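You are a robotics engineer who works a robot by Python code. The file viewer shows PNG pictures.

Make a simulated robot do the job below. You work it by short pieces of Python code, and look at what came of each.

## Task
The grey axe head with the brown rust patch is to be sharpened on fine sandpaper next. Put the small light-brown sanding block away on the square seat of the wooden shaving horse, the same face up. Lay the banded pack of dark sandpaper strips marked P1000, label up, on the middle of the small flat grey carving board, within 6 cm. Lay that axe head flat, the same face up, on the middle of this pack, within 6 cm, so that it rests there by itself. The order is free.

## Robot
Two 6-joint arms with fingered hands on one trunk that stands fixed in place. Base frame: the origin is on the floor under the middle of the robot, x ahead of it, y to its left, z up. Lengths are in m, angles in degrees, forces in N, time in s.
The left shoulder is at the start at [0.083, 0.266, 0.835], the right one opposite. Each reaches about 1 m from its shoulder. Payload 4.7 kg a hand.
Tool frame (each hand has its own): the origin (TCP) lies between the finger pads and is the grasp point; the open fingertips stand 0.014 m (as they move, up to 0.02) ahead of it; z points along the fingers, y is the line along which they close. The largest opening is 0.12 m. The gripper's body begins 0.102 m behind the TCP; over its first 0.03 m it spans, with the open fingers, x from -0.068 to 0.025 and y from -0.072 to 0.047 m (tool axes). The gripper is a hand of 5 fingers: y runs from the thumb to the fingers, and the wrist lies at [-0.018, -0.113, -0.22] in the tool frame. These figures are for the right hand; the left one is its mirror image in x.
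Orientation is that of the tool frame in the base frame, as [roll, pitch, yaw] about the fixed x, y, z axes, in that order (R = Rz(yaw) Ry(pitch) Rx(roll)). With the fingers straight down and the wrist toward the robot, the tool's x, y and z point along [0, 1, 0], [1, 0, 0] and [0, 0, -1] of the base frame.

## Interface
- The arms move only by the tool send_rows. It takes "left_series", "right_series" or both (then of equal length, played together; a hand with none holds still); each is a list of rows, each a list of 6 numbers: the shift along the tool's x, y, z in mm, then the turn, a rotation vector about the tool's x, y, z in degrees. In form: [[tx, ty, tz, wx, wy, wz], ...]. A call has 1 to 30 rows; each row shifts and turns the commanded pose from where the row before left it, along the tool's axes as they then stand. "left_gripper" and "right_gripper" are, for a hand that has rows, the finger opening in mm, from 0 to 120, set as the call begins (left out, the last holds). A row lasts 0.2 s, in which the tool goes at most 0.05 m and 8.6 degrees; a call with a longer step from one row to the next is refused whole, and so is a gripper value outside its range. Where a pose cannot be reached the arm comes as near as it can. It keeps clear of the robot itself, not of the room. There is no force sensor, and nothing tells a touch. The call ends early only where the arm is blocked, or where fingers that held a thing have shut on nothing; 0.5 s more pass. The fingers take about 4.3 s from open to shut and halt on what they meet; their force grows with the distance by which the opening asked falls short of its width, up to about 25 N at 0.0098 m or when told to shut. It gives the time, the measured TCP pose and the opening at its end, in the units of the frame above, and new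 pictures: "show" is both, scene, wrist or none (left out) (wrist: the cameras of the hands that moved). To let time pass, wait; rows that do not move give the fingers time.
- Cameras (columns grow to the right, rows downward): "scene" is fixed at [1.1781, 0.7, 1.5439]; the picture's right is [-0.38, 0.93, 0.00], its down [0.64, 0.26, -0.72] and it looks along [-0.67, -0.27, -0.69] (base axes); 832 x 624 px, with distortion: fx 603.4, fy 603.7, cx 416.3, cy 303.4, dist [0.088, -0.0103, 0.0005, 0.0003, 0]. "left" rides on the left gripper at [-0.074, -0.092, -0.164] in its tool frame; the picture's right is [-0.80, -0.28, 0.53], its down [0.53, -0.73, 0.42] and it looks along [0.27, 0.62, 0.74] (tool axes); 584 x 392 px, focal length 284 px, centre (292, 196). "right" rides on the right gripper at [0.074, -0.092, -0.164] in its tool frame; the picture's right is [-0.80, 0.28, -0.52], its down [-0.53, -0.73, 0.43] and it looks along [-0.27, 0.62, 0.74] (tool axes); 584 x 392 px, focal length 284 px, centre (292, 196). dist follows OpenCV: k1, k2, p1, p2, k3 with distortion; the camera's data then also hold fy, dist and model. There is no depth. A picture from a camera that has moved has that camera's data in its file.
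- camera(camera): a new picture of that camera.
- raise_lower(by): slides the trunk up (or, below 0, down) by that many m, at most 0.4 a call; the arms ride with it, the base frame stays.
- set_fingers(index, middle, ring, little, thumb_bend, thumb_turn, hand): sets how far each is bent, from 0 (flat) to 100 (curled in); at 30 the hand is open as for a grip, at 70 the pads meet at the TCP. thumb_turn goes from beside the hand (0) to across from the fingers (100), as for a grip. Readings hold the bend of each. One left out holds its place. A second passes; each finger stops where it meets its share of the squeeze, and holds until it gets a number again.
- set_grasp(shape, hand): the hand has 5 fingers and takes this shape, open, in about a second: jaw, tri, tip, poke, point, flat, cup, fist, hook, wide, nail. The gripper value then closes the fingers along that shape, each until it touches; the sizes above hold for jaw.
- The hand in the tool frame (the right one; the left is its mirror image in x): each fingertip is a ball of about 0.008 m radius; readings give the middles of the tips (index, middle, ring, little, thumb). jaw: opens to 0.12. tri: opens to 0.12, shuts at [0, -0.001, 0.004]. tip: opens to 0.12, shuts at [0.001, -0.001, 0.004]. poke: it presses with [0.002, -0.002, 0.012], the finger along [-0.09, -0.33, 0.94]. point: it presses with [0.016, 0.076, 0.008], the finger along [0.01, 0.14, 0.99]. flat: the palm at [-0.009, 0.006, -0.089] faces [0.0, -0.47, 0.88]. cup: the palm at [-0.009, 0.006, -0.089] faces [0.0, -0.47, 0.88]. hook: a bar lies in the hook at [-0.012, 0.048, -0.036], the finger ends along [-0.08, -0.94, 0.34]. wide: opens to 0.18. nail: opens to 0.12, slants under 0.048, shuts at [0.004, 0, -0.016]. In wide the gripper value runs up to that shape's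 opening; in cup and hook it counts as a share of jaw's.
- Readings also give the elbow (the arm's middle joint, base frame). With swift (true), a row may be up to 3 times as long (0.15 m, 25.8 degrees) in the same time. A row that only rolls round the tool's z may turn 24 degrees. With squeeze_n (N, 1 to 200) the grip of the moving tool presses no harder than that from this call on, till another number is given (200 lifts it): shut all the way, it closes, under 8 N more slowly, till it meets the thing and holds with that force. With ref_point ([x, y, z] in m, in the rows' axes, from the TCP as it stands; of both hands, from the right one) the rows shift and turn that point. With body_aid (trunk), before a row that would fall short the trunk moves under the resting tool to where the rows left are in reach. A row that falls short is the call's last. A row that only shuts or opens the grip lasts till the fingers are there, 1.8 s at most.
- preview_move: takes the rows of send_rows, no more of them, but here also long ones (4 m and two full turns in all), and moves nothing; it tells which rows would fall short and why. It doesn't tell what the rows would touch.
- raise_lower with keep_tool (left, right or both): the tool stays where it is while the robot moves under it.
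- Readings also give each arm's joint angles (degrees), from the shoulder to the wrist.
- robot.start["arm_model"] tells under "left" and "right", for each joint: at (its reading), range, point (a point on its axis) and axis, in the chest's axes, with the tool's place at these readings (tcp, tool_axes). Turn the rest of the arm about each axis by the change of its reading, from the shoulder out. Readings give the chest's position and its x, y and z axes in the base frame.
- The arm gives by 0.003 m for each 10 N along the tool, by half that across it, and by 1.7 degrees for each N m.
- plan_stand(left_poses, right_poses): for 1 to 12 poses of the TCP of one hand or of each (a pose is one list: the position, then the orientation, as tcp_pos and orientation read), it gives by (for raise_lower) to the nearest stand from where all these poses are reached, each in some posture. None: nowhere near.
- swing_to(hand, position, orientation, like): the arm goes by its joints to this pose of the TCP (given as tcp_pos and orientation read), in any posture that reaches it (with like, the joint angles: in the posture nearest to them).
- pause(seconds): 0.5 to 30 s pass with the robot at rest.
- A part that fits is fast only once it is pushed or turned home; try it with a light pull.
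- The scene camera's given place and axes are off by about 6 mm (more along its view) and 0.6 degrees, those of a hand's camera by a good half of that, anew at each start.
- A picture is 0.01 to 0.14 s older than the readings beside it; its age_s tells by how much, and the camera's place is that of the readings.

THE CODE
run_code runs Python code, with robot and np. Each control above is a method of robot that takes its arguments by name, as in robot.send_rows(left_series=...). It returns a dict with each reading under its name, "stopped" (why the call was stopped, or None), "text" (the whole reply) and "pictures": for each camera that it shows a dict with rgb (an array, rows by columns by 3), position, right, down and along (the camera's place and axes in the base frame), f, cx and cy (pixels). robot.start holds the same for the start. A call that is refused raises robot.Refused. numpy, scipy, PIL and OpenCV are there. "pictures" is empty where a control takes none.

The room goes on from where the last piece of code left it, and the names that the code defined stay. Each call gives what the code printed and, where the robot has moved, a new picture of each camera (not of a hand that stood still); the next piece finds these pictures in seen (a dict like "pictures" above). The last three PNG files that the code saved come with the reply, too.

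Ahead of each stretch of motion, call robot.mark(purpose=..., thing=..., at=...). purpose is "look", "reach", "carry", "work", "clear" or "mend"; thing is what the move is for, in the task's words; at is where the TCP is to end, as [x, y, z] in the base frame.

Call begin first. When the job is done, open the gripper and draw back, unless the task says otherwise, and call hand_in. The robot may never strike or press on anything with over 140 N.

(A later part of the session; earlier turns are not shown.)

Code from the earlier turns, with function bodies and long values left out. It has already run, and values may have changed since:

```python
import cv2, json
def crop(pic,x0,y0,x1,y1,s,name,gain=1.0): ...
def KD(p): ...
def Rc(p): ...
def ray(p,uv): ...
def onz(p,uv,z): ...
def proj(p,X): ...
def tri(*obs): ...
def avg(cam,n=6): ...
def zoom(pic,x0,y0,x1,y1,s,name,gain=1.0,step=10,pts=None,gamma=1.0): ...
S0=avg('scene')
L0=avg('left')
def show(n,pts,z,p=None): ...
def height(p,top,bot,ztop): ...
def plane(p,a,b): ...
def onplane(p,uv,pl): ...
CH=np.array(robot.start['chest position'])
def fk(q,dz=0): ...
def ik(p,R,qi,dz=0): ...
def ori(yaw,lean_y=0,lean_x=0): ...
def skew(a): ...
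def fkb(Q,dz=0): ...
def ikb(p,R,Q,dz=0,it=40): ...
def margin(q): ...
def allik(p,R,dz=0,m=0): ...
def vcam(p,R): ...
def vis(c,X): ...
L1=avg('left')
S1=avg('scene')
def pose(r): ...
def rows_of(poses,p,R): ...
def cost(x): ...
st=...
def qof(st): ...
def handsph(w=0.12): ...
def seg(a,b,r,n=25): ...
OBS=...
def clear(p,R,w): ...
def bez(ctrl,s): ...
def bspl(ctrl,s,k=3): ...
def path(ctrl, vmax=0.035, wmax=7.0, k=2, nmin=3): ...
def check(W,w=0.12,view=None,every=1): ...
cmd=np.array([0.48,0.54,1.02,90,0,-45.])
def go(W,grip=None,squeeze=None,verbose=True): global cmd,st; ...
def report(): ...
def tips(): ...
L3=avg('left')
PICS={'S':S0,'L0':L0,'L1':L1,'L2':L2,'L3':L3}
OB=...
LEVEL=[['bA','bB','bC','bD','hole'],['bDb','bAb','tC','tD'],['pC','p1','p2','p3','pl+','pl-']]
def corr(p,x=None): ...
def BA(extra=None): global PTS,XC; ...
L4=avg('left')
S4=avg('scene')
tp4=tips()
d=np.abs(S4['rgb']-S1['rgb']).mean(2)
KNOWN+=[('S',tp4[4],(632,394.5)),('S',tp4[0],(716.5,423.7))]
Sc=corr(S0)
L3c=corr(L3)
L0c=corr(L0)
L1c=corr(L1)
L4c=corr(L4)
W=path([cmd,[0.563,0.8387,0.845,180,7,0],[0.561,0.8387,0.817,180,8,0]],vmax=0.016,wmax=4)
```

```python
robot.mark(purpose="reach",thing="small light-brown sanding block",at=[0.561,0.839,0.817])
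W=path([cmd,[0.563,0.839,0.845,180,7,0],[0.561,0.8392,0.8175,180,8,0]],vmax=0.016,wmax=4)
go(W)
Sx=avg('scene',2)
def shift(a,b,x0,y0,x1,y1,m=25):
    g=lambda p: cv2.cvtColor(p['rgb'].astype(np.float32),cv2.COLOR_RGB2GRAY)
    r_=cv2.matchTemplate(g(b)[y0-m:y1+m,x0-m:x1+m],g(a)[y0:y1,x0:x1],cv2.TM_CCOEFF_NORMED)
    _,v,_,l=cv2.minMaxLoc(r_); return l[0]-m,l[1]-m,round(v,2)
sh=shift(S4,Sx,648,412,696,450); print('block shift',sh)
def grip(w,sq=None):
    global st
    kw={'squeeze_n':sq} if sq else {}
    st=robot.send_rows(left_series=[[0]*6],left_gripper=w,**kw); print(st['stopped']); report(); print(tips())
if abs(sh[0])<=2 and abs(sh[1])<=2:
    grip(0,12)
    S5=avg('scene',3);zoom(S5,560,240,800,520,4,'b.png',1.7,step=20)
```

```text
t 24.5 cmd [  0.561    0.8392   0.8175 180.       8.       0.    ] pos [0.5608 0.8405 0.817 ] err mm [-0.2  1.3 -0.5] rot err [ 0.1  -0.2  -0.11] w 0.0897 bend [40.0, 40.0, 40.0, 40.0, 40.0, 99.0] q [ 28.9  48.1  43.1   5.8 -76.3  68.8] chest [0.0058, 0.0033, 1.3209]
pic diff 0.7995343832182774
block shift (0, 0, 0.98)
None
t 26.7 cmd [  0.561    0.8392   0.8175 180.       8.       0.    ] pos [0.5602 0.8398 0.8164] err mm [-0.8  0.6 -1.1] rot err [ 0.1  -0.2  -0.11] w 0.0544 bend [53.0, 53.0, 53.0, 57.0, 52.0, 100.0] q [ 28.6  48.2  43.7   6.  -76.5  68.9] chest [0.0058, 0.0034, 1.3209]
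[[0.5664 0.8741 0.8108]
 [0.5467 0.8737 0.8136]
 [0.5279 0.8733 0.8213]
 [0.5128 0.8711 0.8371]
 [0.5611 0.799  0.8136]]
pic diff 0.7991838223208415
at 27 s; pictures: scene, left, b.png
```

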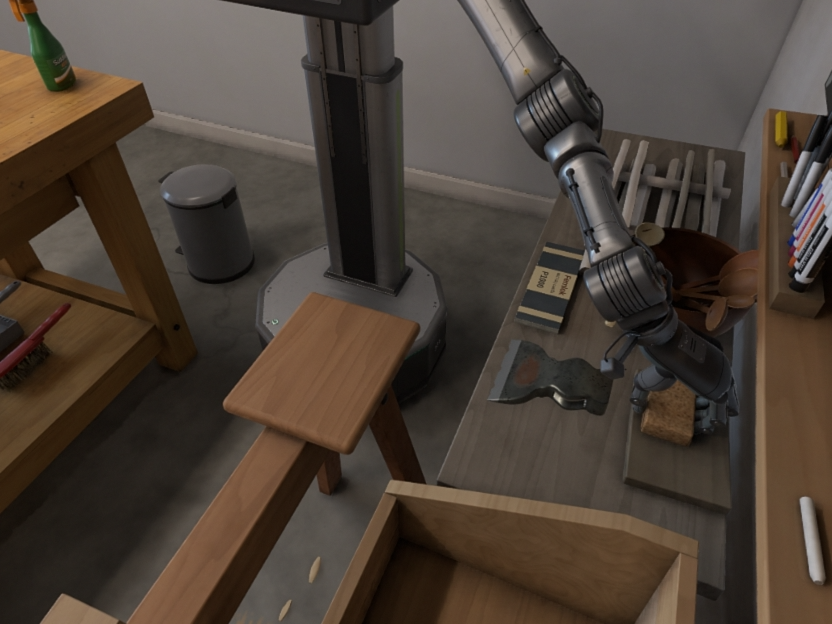

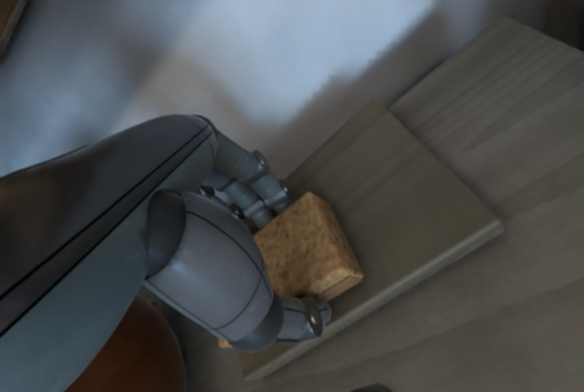

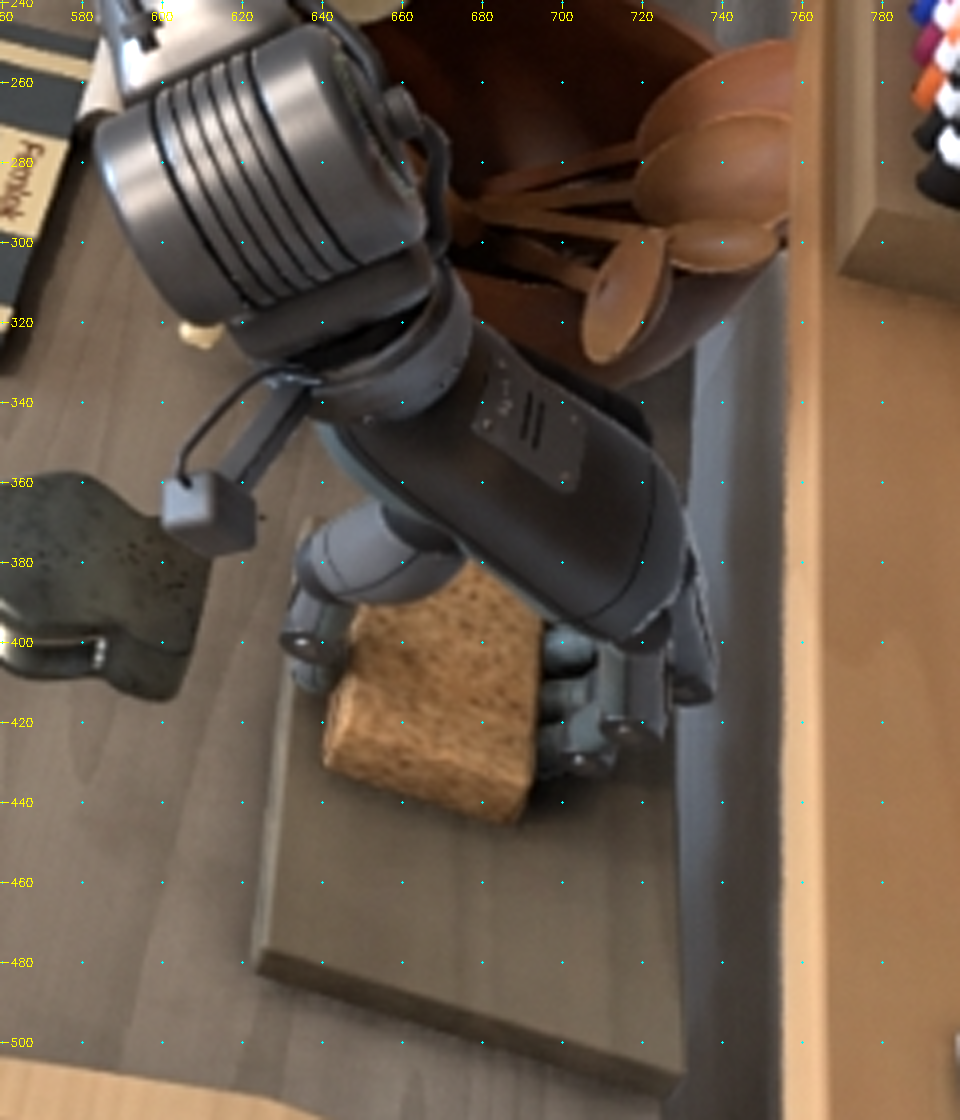

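```python
L5=avg('left',3); p5,R5=pose(st)
def ortho(p,x0,x1,y0,y1,z,res=0.001):
    xs=np.arange(x0,x1,res);ys=np.arange(y0,y1,res);X,Y=np.meshgrid(xs,ys,indexing='ij')
    uv=proj(p,np.c_[X.ravel(),Y.ravel(),np.full(X.size,z)]).reshape(*X.shape,2).astype(np.float32)
    return cv2.remap(p['rgb'].astype(np.float32),uv[...,0],uv[...,1],cv2.INTER_CUBIC)
def sweep(a,b,box,zs):
    out=[]
    for z in zs:
        g=[]
        for p in (a,b):
            o=np.log(ortho(p,*box,z,0.0015).mean(2)+1); g.append(cv2.GaussianBlur(o,(0,0),1)-cv2.GaussianBlur(o,(0,0),6))
        out.append(np.corrcoef(g[0].ravel(),g[1].ravel())[0,1])
    i=int(np.argmax(out)); return round(zs[i],4),round(out[i],2)
S1c=corr(S1)
for n,a,b in [('S-L0',S1c,L0c),('L0-L1',L0c,L1c),('S-L1',S1c,L1c)]: print(n,sweep(a,b,(0.48,0.70,0.21,0.37),np.arange(0.705,0.75,0.001)))
print('table',sweep(S1c,L4c,(0.69,0.735,0.74,0.9),np.arange(0.765,0.795,0.0005)),sweep(S1c,L3c,(0.63,0.73,0.58,0.76),np.arange(0.765,0.795,0.0005)))
W=path([cmd,[0.565,0.838,0.858,180,8,0],[0.625,0.79,0.868,180,8,0],[0.625,0.62,0.868,170,8,0],[0.615,0.42,0.85,155,8,0],[0.605,0.30,0.82,150,8,0],[0.605,0.295,0.77,150,8,0]])
check(W,0.06)
```

```text
pic diff 3.2765527443854254
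S-L0 (np.float64(0.734), np.float64(0.88))
L0-L1 (np.float64(0.719), np.float64(0.92))
S-L1 (np.float64(0.73), np.float64(0.95))
code29:12: RuntimeWarning: invalid value encountered in log
  o=np.log(ortho(p,*box,z,0.0015).mean(2)+1); g.append(cv2.GaussianBlur(o,(0,0),1)-cv2.GaussianBlur(o,(0,0),6))
table (np.float64(0.765), np.float64(nan)) (np.float64(0.765), np.float64(nan))
0 [0.562 0.839 0.824] [180.   8.   0.] [ 31.  48.  40.   5. -75.  68.] m38 e0.000 dq3 spoonh 0.021 
1 [0.568 0.835 0.844] [180.   8.   0.] [ 31.  49.  43.   6. -79.  68.] m36 e0.000 dq3 spoonh 0.03 
2 [0.591 0.817 0.862] [180.   8.   0.] [ 33.  48.  44.   4. -82.  68.] m33 e0.000 dq3 ledge 0.029 
3 [0.612 0.79  0.866] [179.   8.   0.] [ 35.  46.  46.   2. -84.  68.] m30 e0.000 dq2 ledge 0.049 
4 [0.621 0.757 0.867] [178.   8.   0.] [ 34.  44.  52.   1. -88.  69.] m26 e0.000 dq6 ledge 0.079 
5 [0.625 0.722 0.868] [176.   8.   0.] [ 31.  42.  59.   0. -93.  69.] m22 e0.000 dq7 spoon 0.064 
6 [0.625 0.687 0.868] [174.   8.   0.] [ 30.  40.  66.  -1. -96.  69.] m18 e0.000 dq6 spoon 0.057 
7 [0.625 0.652 0.867] [172.   8.   0.] [  28.   37.   72.   -3. -100.   69.] m15 e0.000 dq5 spoon 0.063 
8 [0.624 0.617 0.866] [169.   8.   0.] [  27.   34.   77.   -5. -102.   68.] m12 e0.000 dq5 spoon 0.078 
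9 [0.623 0.583 0.864] [167.   8.   0.] [  26.   31.   82.   -8. -104.   67.] m10 e0.000 dq4 spoon 0.1 
10 [0.621 0.548 0.861] [165.   8.   0.] [  25.   28.   85.  -11. -106.   65.] m9 e0.000 dq3 bin 0.119 
11 [0.62  0.513 0.858] [162.   8.   0.] [  24.   24.   89.  -14. -107.   62.] m7 e0.000 dq3 bin 0.119 
12 [0.618 0.478 0.855] [159.   8.   0.] [  24.   20.   91.  -18. -108.   60.] m7 e0.000 dq3 bin 0.12 
13 [0.616 0.444 0.85 ] [157.   8.   0.] [  23.   16.   93.  -22. -108.   58.] m7 e0.000 dq4 bin 0.125 
14 [0.614 0.409 0.845] [155.   8.   0.] [  23.   12.   95.  -26. -107.   55.] m7 e0.000 dq4 bin 0.134 
15 [0.611 0.375 0.839] [153.   8.   0.] [  22.    7.   96.  -30. -106.   54.] m9 e0.000 dq4 bin 0.151 
16 [0.608 0.342 0.829] [152.   8.   0.] [  22.    2.   95.  -35. -104.   52.] m10 e0.000 dq4 bin 0.173 
17 [0.606 0.313 0.81 ] [151.   8.   0.] [  21.   -2.   93.  -38. -101.   53.] m14 e0.000 dq4 bin 0.195 
18 [0.605 0.299 0.789] [150.   8.   0.] [ 20.  -3.  91. -39. -98.  54.] m17 e0.000 dq3 bin 0.205 
19 [0.605 0.296 0.775] [150.   8.   0.] [ 19.  -4.  89. -40. -96.  56.] m19 e0.000 dq2 bin 0.209 
20 [0.605 0.295 0.77 ] [150.   8.   0.] [ 19.  -4.  88. -40. -95.  56.] m18 e0.000 dq0 bin 0.209
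at 27 s; pictures: none, as the robot has not moved
```

```python
robot.mark(purpose="carry",thing="small light-brown sanding block",at=[0.605,0.30,0.748])
W=path([cmd,[0.565,0.838,0.858,180,8,0],[0.625,0.79,0.868,180,8,0],[0.625,0.62,0.868,170,8,0],[0.615,0.42,0.85,155,8,0],[0.605,0.305,0.82,150,8,0],[0.605,0.30,0.772,150,8,0]])
go(W)
L6=avg('left');S6=avg('scene');L6c=corr(L6);S6c=corr(S6)
def sweep(a,b,box,zs):
    out=[]
    for z in zs:
        g=[]
        for p in (a,b):
            o=np.log(np.maximum(ortho(p,*box,z,0.001).mean(2),0)+1); g.append(cv2.GaussianBlur(o,(0,0),1.3)-cv2.GaussianBlur(o,(0,0),7))
        out.append(np.corrcoef(g[0].ravel(),g[1].ravel())[0,1])
    i=int(np.argmax(out)); return round(zs[i],4),round(out[i],2)
for n,a,b in [('S-L6',S1c,L6c),('L0-L6',L0c,L6c)]: print(n,sweep(a,b,(0.675,0.715,0.25,0.38),np.arange(0.715,0.745,0.0005)))
print('table',sweep(S1c,L4c,(0.69,0.73,0.76,0.9),np.arange(0.765,0.795,0.0005)),sweep(S1c,L3c,(0.63,0.70,0.60,0.76),np.arange(0.765,0.795,0.0005)))
print('in hand shift',shift(L5,L6,285,205,340,270))
zoom(S6,200,200,460,470,4,'a.png',1.5,step=20)
```

```text
t 32.2 cmd [  0.605   0.3     0.772 150.      8.      0.   ] pos [0.6045 0.3007 0.7734] err mm [-0.5  0.7  1.4] rot err [ 0.09 -0.05 -0.01] w 0.0539 bend [53.0, 53.0, 53.0, 57.0, 52.0, 100.0] q [ 19.   -3.8  89.6 -39.8 -95.7  55.4] chest [0.0058, 0.0016, 1.322]
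pic diff 12.362933615226913
pic diff 0.8003247503698225
S-L6 (np.float64(0.7315), np.float64(0.9))
L0-L6 (np.float64(0.729), np.float64(0.93))
table (np.float64(0.7875), np.float64(0.06)) (np.float64(0.7795), np.float64(0.96))
in hand shift (7, -4, 0.75)
at 32 s; pictures: scene, left, a.png
```

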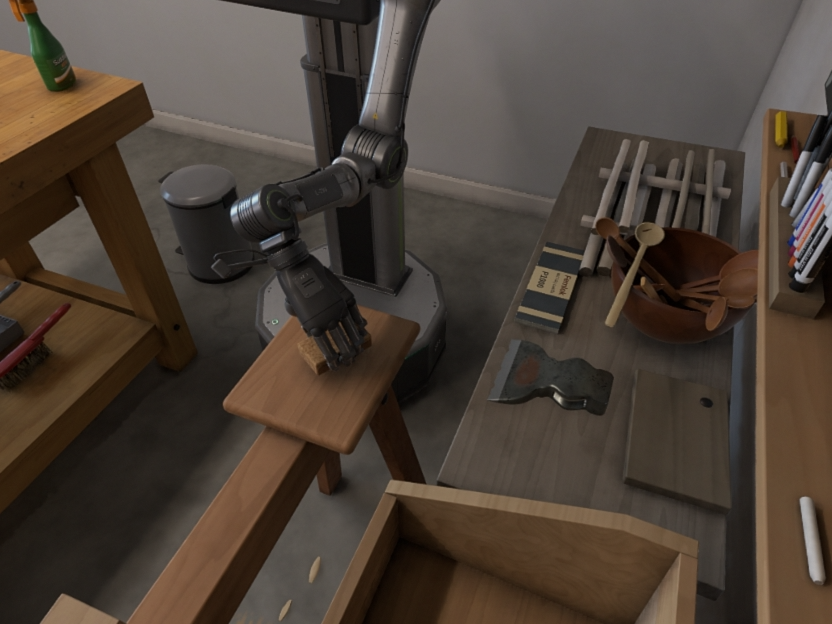

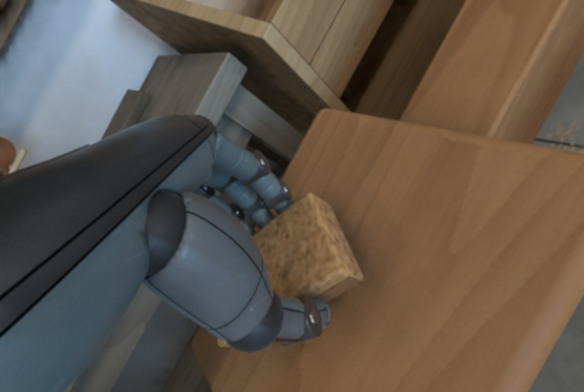

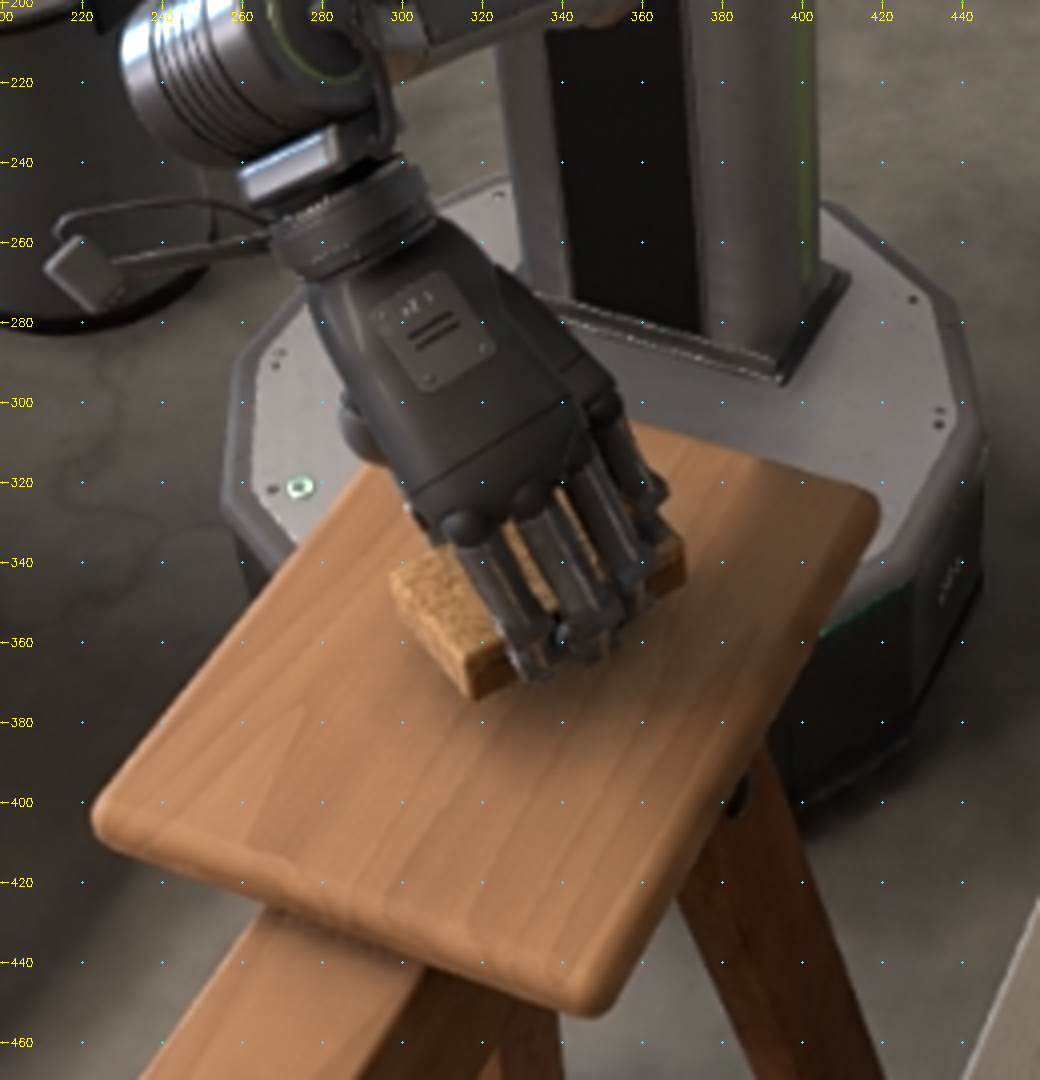

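```python
W=path([cmd,[0.605,0.294,0.76,150,8,0],[0.605,0.294,0.747,150,8,0]],vmax=0.01)
go(W)
L7=avg('left',3);S7=avg('scene',3);print(tips())
zoom(S7,260,290,400,410,7,'a.png',1.5,step=20)
```

```text
t 33.8 cmd [  0.605   0.294   0.747 150.      8.      0.   ] pos [0.6042 0.2942 0.7472] err mm [-0.8  0.2  0.2] rot err [ 0.09 -0.05 -0.01] w 0.0539 bend [53.0, 53.0, 53.0, 57.0, 52.0, 100.0] q [ 18.4  -4.6  85.8 -40.4 -92.3  58.1] chest [0.0057, 0.0016, 1.322]
pic diff 1.9759837154039699
pic diff 0.7979793310322156
[[0.6262 0.32   0.7416]
 [0.6094 0.3304 0.7444]
 [0.5929 0.3393 0.7522]
 [0.5788 0.3449 0.768 ]
 [0.5832 0.2585 0.7429]]
at 34 s; pictures: scene, left, a.png
```

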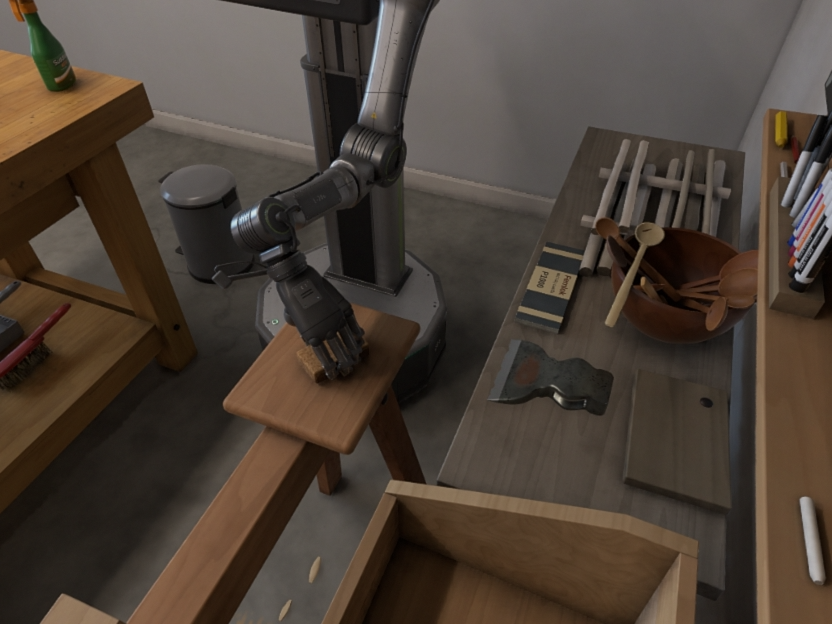

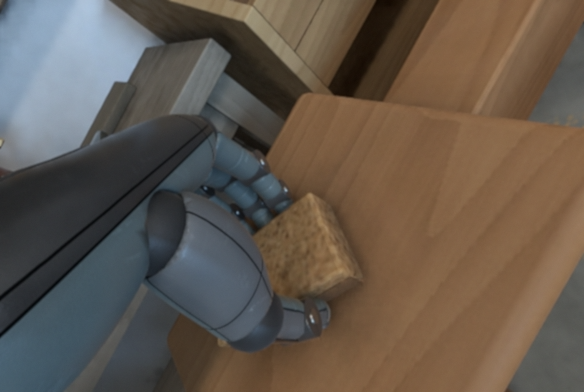

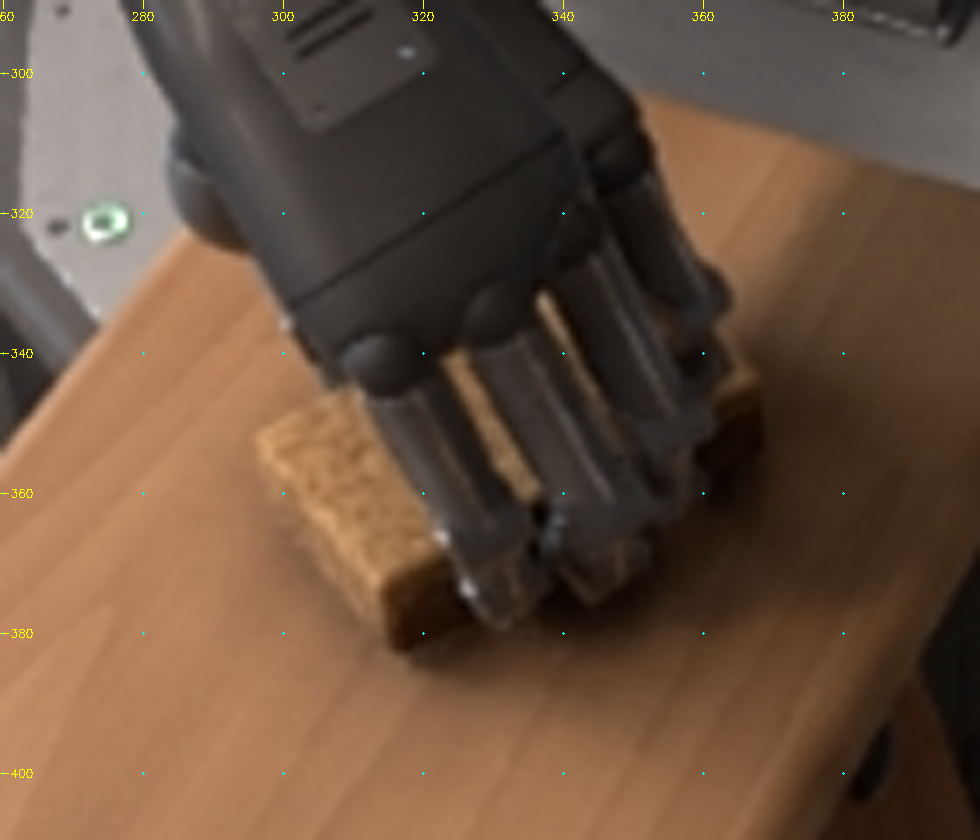

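```python
L7=avg('left',6);L7c=corr(L7)
for n,a,b in [('S-L7',S1c,L7c),('L0-L7',L0c,L7c),('L6-L7',L6c,L7c),('L1-L7',L1c,L7c)]: print(n,sweep(a,b,(0.675,0.715,0.25,0.38),np.arange(0.715,0.745,0.0005)))
im=np.concatenate([p['rgb'][170:360,200:380]/p['rgb'][220:280,290:340].mean()*130 for p in (L5,L6,L7)],1)
zoom(im,0,0,540,190,3,'a.png',1.0,step=20)
```

```text
pic diff 2.7074422234647284
S-L7 (np.float64(0.731), np.float64(0.89))
L0-L7 (np.float64(0.729), np.float64(0.89))
L6-L7 (np.float64(0.7285), np.float64(0.94))
L1-L7 (np.float64(0.7305), np.float64(0.85))
at 34 s; pictures: a.png
```

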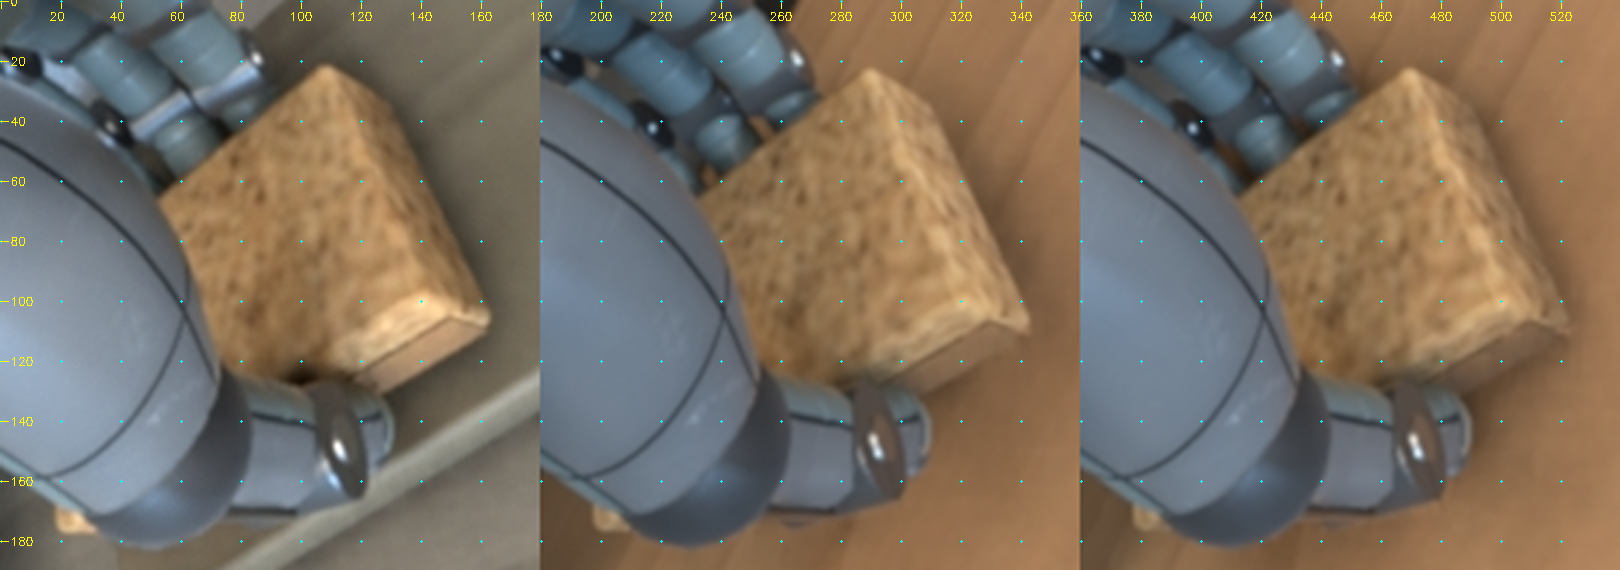

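```python
robot.mark(purpose="clear",thing="small light-brown sanding block",at=[0.60,0.30,0.80])
grip(102)
print('stick',tri((Sc,(604,271)),(L3c,(207.5,379))),onz(Sc,(585.5,271),0.79))
OBS['stick']=np.r_[seg([0.256,0.669,0.791],[0.1,0.669,0.791],0.012),seg([0.245,0.70,0.791],[0.1,0.70,0.791],0.012),seg([0.195,0.664,0.835],[0.0,0.664,0.835],0.012)]
W=path([cmd,[0.605,0.294,0.81,150,8,0],[0.52,0.37,0.835,160,6,0],[0.35,0.49,0.83,178,3,0],[0.337,0.59,0.818,180,3,0]])
check(W,0.102)
```

```text
None
t 35.6 cmd [  0.605   0.294   0.747 150.      8.      0.   ] pos [0.6042 0.2942 0.7474] err mm [-0.8  0.2  0.4] rot err [ 0.09 -0.05 -0.01] w 0.1034 bend [36.0, 36.0, 36.0, 36.0, 36.0, 98.0] q [ 18.4  -4.6  85.8 -40.4 -92.3  58.1] chest [0.0057, 0.0015, 1.322]
[[0.6388 0.3416 0.7422]
 [0.6222 0.3521 0.7449]
 [0.6058 0.3626 0.7516]
 [0.5937 0.3716 0.7735]
 [0.5732 0.2413 0.7434]]
stick (array([0.2461, 0.6999, 0.7877]), [0.0003, 0.0003]) [0.261  0.6681 0.79  ]
0 [0.605 0.294 0.754] [150.   8.   0.] [ 19.  -4.  86. -40. -93.  58.] m18 e0.000 dq0 bin 0.195 
1 [0.603 0.296 0.773] [150.   8.   0.] [ 19.  -4.  89. -40. -96.  56.] m18 e0.000 dq3 bin 0.195 
2 [0.592 0.306 0.802] [152.   8.   0.] [  19.   -3.   95.  -40. -100.   54.] m14 e0.000 dq5 bin 0.196 
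3 [0.572 0.324 0.819] [154.   7.   0.] [  17.   -2.  100.  -39. -104.   53.] m10 e0.000 dq5 bin 0.201 
4 [0.548 0.345 0.826] [157.   7.   0.] [  15.    0.  105.  -38. -107.   53.] m7 e0.000 dq4 bin 0.212 
5 [0.522 0.365 0.83 ] [160.   6.   0.] [  12.    2.  109.  -37. -110.   55.] m5 e0.000 dq4 bin 0.23 
6 [0.497 0.385 0.832] [162.   6.   0.] [   9.    5.  113.  -35. -112.   56.] m2 e0.000 dq3 spoon 0.249 
7 [0.47  0.405 0.833] [165.   5.   0.] [   7.    7.  117.  -33. -114.   59.] m0 e0.000 dq3 spoonh 0.22 
8 [0.444 0.424 0.833] [168.   5.   0.] [   4.   10.  120.  -30. -116.   62.] m-1 e0.000 dq3 spoonh 0.189 
9 [0.418 0.443 0.832] [171.   4.   0.] [   1.   14.  122.  -27. -118.   66.] m-2 e0.000 dq3 spoonh 0.161 
10 [0.394 0.466 0.83 ] [173.   4.   0.] [  -2.   18.  124.  -22. -119.   71.] m-3 e0.000 dq4 spoonh 0.134 
11 [0.374 0.491 0.828] [176.   3.   0.] [  -5.   23.  125.  -16. -119.   77.] m-3 e0.000 dq5 spoonh 0.108 
12 [0.358 0.519 0.826] [177.   3.   0.] [  -8.   28.  125.  -10. -118.   83.] m-2 e0.000 dq6 spoonh 0.082 
13 [0.346 0.549 0.823] [179.   3.   0.] [ -10.   34.  123.   -4. -115.   89.] m0 e0.000 dq6 spoonh 0.058 
14 [0.34  0.572 0.82 ] [180.   3.   0.] [ -12.   38.  122.    1. -113.   92.] m2 e0.000 dq4 spoonh 0.042 
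15 [0.338 0.585 0.819] [180.   3.   0.] [ -12.   40.  120.    3. -111.   94.] m3 e0.000 dq2 spoonh 0.034 
16 [0.337 0.59  0.818] [180.   3.   0.] [ -12.   41.  120.    4. -110.   94.] m4 e0.000 dq0 spoonh 0.029
at 36 s; pictures: scene, left
```

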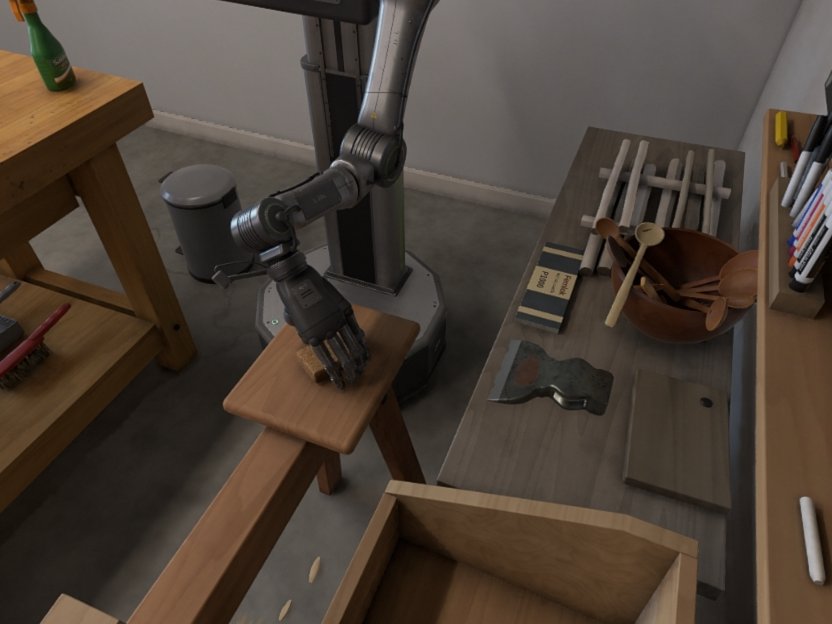

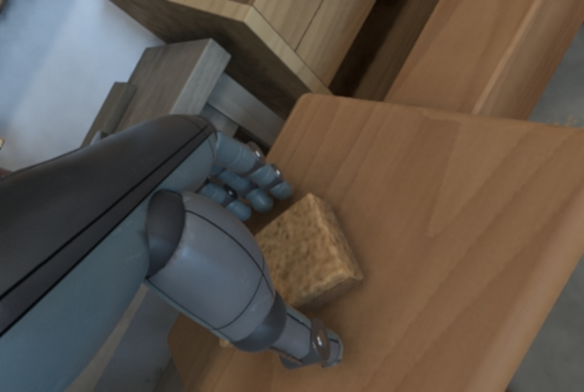

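```python
def minmargin(W,w):
    q=qof(st)[None]; dz=st['chest position'][2]-CH[2]; m=99;c_=9
    for c in W:
        R=ori(*c[3:]); q,e=ikb(c[:3],R,q,dz); m=min(m,margin(q[0]) if e[0]<2e-3 else -99); c_=min(c_,min(clear(c[:3],R,w).values()))
    return m,c_
W=path([cmd,[0.605,0.294,0.81,150,8,0],[0.52,0.37,0.832,152,1,0],[0.36,0.49,0.83,162,0,0],[0.337,0.59,0.816,180,2,0]])
check(W,0.102,every=2); m,c_=minmargin(W,0.102);print(m,c_)
if m>4 and c_>0.02:
    robot.mark(purpose="reach",thing="banded pack of dark sandpaper strips marked P1000",at=[0.335,0.616,0.793])
    go(W)
    L8=avg('left');S8=avg('scene');print(tips())
    pk=np.array([[0.4285,0.6546,0.7915],[0.4285,0.5777,0.7915],[0.2,0.5777,0.7915],[0.2,0.6546,0.7915]])
    zoom(L8,200,100,500,392,4,'a.png',1.5,step=20,pts=proj(corr(L8),np.r_[pk[:2],[PTS[k] for k in ('p1','p2','p3','pl+','pl-')]]))
    zoom(S8,470,150,660,350,5,'b.png',1.7,step=20,pts=proj(Sc,pk))
```

```text
0 [0.605 0.294 0.754] [150.   8.   0.] [ 19.  -4.  86. -40. -93.  58.] m18 e0.000 dq0 bin 0.195 
2 [0.589 0.308 0.804] [150.   7.   0.] [  18.   -3.   97.  -39. -100.   52.] m15 e0.000 dq7 bin 0.196 
4 [0.541 0.351 0.825] [152.   3.   0.] [  11.    2.  110.  -33. -103.   51.] m12 e0.000 dq6 bin 0.214 
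6 [0.487 0.394 0.83 ] [154.   1.   0.] [   4.    8.  119.  -27. -106.   54.] m9 e0.000 dq4 spoon 0.237 
8 [0.431 0.437 0.831] [158.   0.   0.] [  -3.   15.  125.  -21. -108.   60.] m7 e0.000 dq3 spoonh 0.174 
10 [0.383 0.487 0.828] [163.   1.   0.] [  -9.   24.  128.  -13. -109.   71.] m6 e0.000 dq6 spoonh 0.11 
12 [0.35  0.548 0.822] [173.   1.   0.] [ -12.   35.  125.   -3. -110.   86.] m5 e0.000 dq7 spoonh 0.056 
14 [0.338 0.585 0.817] [179.   2.   0.] [ -13.   40.  121.    3. -109.   94.] m5 e0.000 dq3 stick 0.032 
15 [0.337 0.59  0.816] [180.   2.   0.] [ -13.   41.  120.    3. -109.   95.] m5 e0.000 dq0 stick 0.029 
5.484394890970663 0.029123994461246566
t 39.4 cmd [  0.337   0.59    0.816 180.      2.      0.   ] pos [0.3364 0.5883 0.8143] err mm [-0.6 -1.7 -1.7] rot err [0.1 0.1 0.1] w 0.1033 bend [36.0, 36.0, 36.0, 36.0, 36.0, 98.0] q [ -13.4   40.3  121.     2.8 -110.    95.1] chest [0.0045, 0.0047, 1.3223]
pic diff 5.583706085173795
pic diff 0.799837432199211
[[0.343  0.6466 0.8098]
 [0.3232 0.6474 0.8105]
 [0.3032 0.6482 0.8151]
 [0.2853 0.6482 0.8354]
 [0.3365 0.527  0.8103]]
at 39 s; pictures: scene, left, a.png, b.png
```

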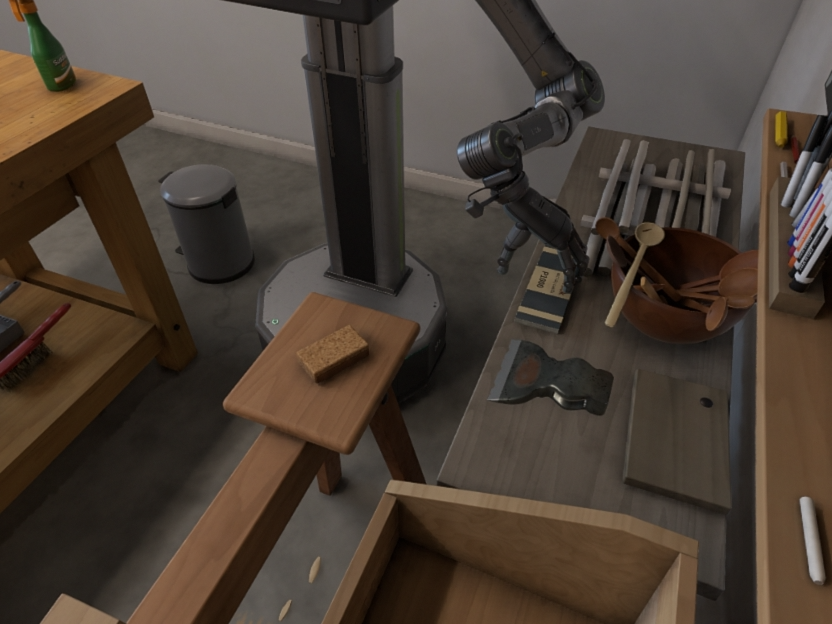

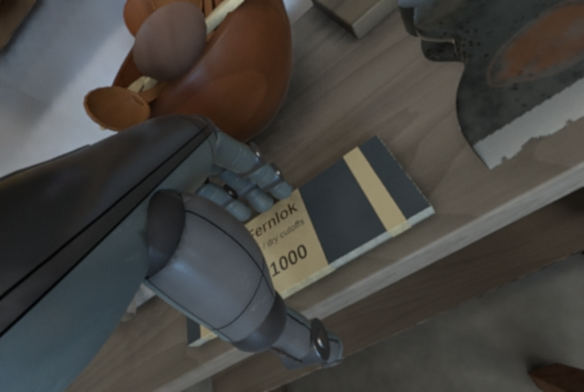

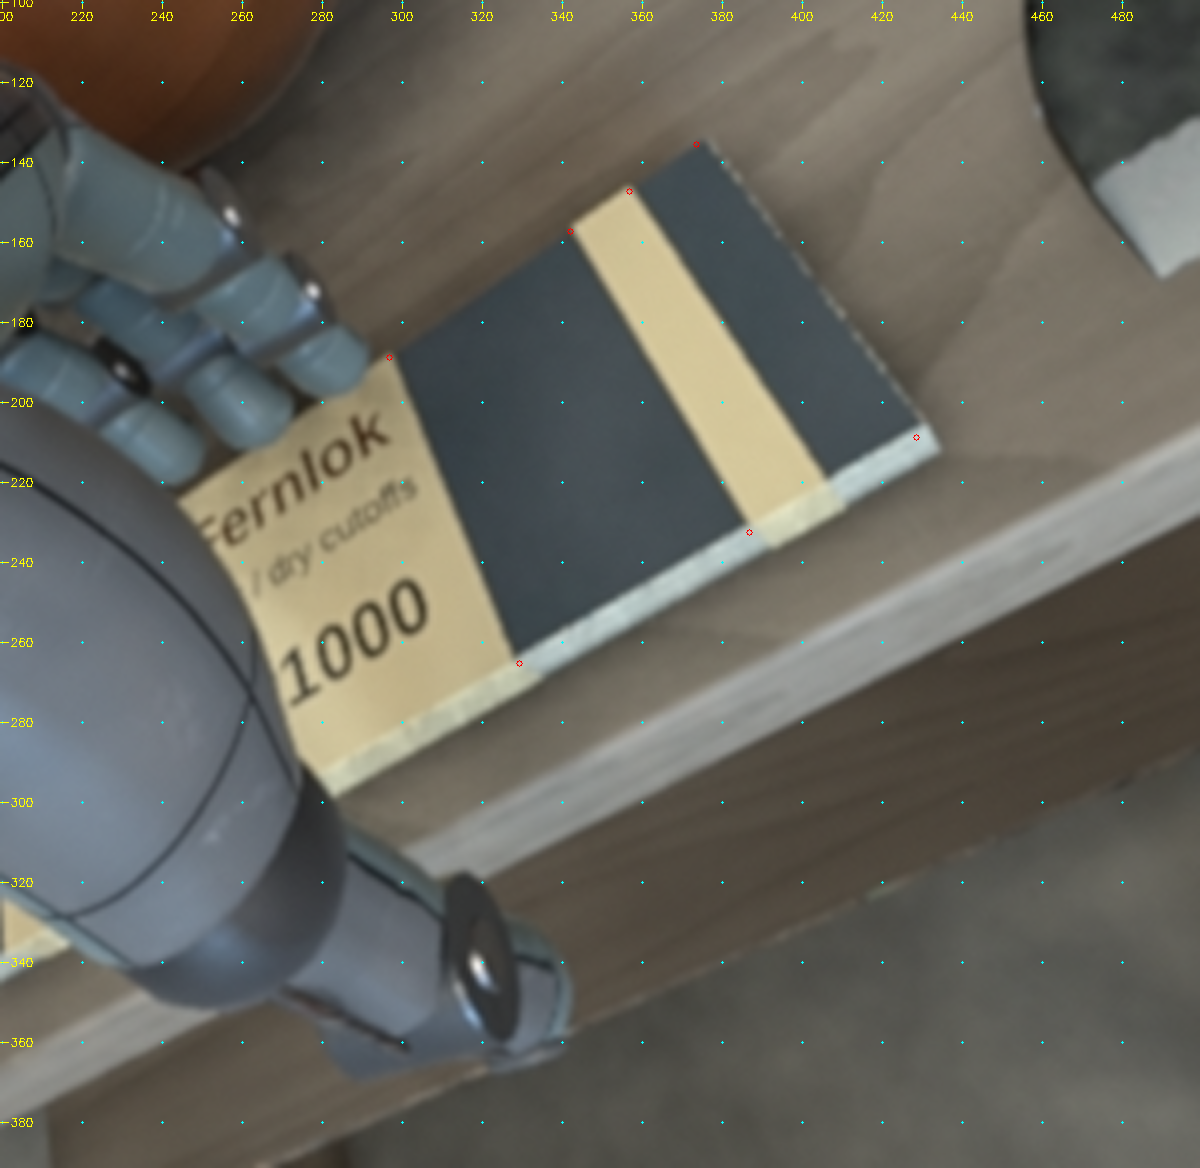

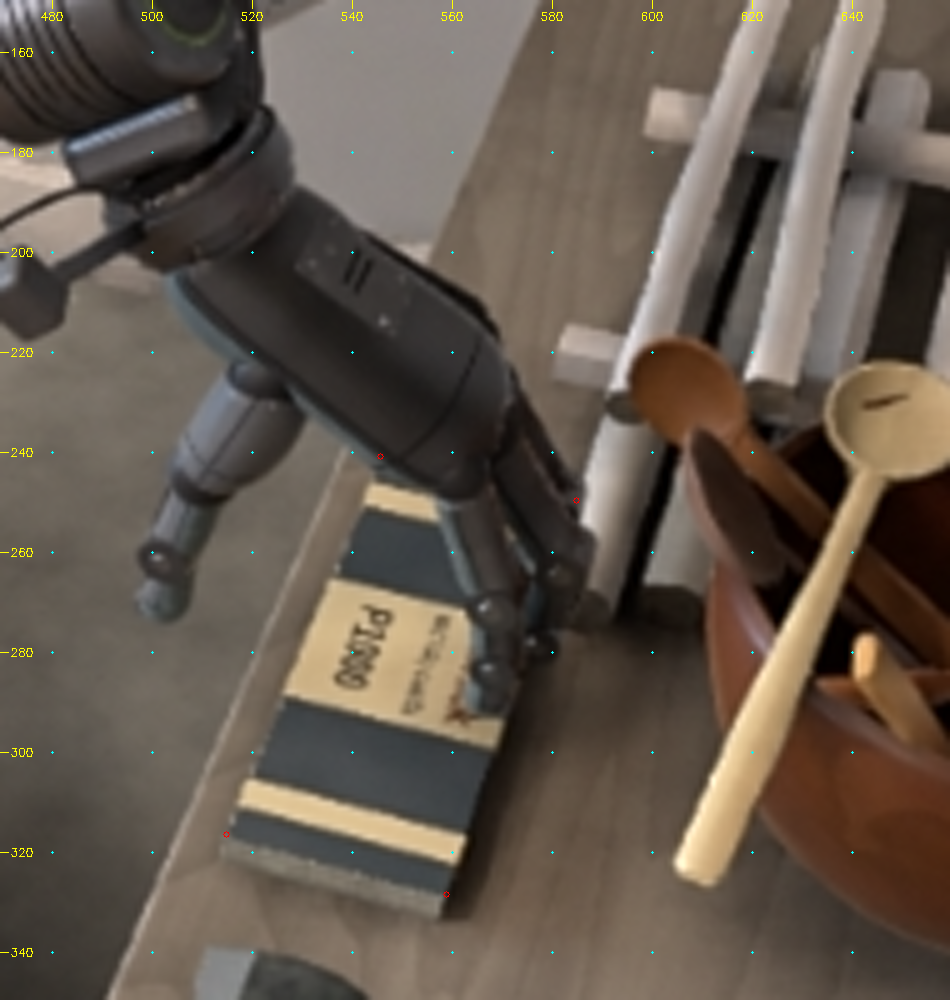

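```python
PICS['L8']=L8
for k,v in {'pC':(375.7,134.3),'p1':(357.2,145.3),'p2':(341.8,156),'p3':(387,230.5),'pl+':(298,187.5),'pl-':(328.3,263.5),'ax-':(490,169.3),'bv-':(472.5,146.3)}.items(): OB[k]['L8']=v
OB['pD']={'S':(515.3,316.8),'L8':(430.7,205.3),'L1':(369.5,340.5)};LEVEL[2].append('pD')
OB['pDb']={'S':(514,321.3),'L8':(435,212)};LEVEL[1].append('pDb')
tp8=tips();KNOWN+=[('S',tp8[4],(502,269)),('S',tp8[0],(567.5,288))]
BA()
Sc=corr(S0);S1c=corr(S1);L3c=corr(L3);L0c=corr(L0);L1c=corr(L1);L4c=corr(L4);L8c=corr(L8)
print('table',sweep(S1c,L8c,(0.44,0.465,0.57,0.66),np.arange(0.765,0.795,0.0005)),'label',sweep(S1c,L8c,(0.315,0.42,0.582,0.645),np.arange(0.78,0.80,0.0005)))
for a,b,rp in [((616,251),(169,42),38),((607,227),(117,109),30)]:
    X,e=tri((Sc,a),(L8c,b)); print(X,e,'r',rp/284*((X-L8c['position'])@L8c['along'])*0.85)
print(onz(Sc,(546,241.3),0.7915),onz(L8c,(187.5,344),0.7915))
```

```text
rms 0.5771700088217426 max 2.6551944994263486 [-0.0016  0.0016  0.0013 -0.0041 -0.0014  0.002   0.      0.0013  0.0022 -0.0065  0.0052 -0.001 ]
bA [0.4742 0.7878 0.7977]
bB [0.4688 0.9134 0.7975]
bC [0.667  0.9247 0.7976]
bD [0.673  0.7975 0.7977]
bDb [0.6725 0.7967 0.7793]
bAb [0.4743 0.7889 0.7794]
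hole [0.5032 0.8878 0.7979]
tC [0.7664 0.9237 0.7794]
tD [0.7675 0.5606 0.7794]
ax+ [0.6095 0.5838 0.7821]
ax- [0.4718 0.5845 0.7804]
bv+ [0.607  0.6011 0.7892]
bv- [0.4729 0.6019 0.7867]
rust [0.5545 0.6268 0.7956]
mark [0.5503 0.6737 0.8096]
pC [0.4294 0.6539 0.7915]
p1 [0.4132 0.655  0.7916]
p2 [0.3984 0.6551 0.7917]
p3 [0.3986 0.5784 0.7918]
pl+ [0.3514 0.6545 0.7917]
pl- [0.3516 0.5788 0.7918]
pD [0.4299 0.5787 0.7917]
pDb [0.4304 0.5784 0.7797]
table (np.float64(0.78), np.float64(0.94)) label (np.float64(0.791), np.float64(0.97))
[0.3541 0.7091 0.9219] [0.0012, 0.0012] r 0.02131508268499599
[0.3026 0.6853 0.9247] [0.0007, 0.0007] r 0.016683093135260885
[0.2024 0.5794 0.7915] [0.2028 0.5795 0.7915]
at 39 s; pictures: none, as the robot has not moved
```

```python
OBS['spoonh']=np.array([[0.3026,0.6853,0.9247,0.018],[0.354,0.709,0.922,0.023],[0.27,0.752,0.91,0.028],[0.459,0.856,0.932,0.018],[0.472,0.851,0.934,0.015]])
W=path([cmd,[0.332,0.617,0.813,180,2,0],[0.331,0.618,0.7932,180,1.5,0]],vmax=0.012)
check(W,0.102)
robot.mark(purpose="reach",thing="banded pack of dark sandpaper strips marked P1000",at=[0.331,0.618,0.793])
go(W);print(tips())
L9=avg('left',3);S9=avg('scene',3)
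pk=np.array([PTS[k] for k in ('pC','pD','p1','p2','p3','pl+','pl-')])
zoom(L9,200,100,500,392,4,'a.png',1.5,step=20,pts=proj(corr(L9),pk))
zoom(S9,470,150,660,350,5,'b.png',1.7,step=20,pts=proj(Sc,pk))
```

```text
0 [0.337 0.592 0.816] [180.   2.   0.] [ -13.   41.  120.    4. -109.   95.] m6 e0.000 dq1 stick 0.028 
1 [0.336 0.598 0.815] [180.   2.   0.] [ -14.   42.  119.    5. -108.   96.] m6 e0.000 dq0 spoonh 0.024 
2 [0.334 0.607 0.811] [180.   2.   0.] [ -14.   43.  118.    6. -106.   96.] m8 e0.000 dq1 spoonh 0.016 
3 [0.332 0.614 0.805] [180.   2.   0.] [ -15.   43.  117.    6. -104.   97.] m10 e0.000 dq1 spoonh 0.011 
4 [0.331 0.617 0.799] [180.   2.   0.] [ -15.   43.  116.    6. -103.   97.] m12 e0.000 dq1 stick 0.009 
5 [0.331 0.618 0.795] [180.   2.   0.] [ -15.   43.  115.    5. -102.   97.] m12 e0.000 dq0 stick 0.006 
6 [0.331 0.618 0.793] [180.   2.   0.] [ -15.   43.  115.    5. -102.   96.] m12 e0.000 dq0 stick 0.005 
t 41.5 cmd [  0.331    0.618    0.7932 180.       1.5      0.    ] pos [0.331  0.6174 0.7947] err mm [ 0.  -0.6  1.5] rot err [ 0.1  0.1 -0. ] w 0.1031 bend [36.0, 36.0, 36.0, 36.0, 36.0, 98.0] q [ -15.4   42.9  116.2    5.2 -102.8   96.9] chest [0.0042, 0.0044, 1.3224]
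[[0.3378 0.6757 0.7902]
 [0.318  0.6765 0.7908]
 [0.2979 0.6774 0.7952]
 [0.2799 0.6774 0.8153]
 [0.331  0.5561 0.7907]]
pic diff 10.328982620445439
pic diff 0.7985802925706772
at 41 s; pictures: scene, left, a.png, b.png
```

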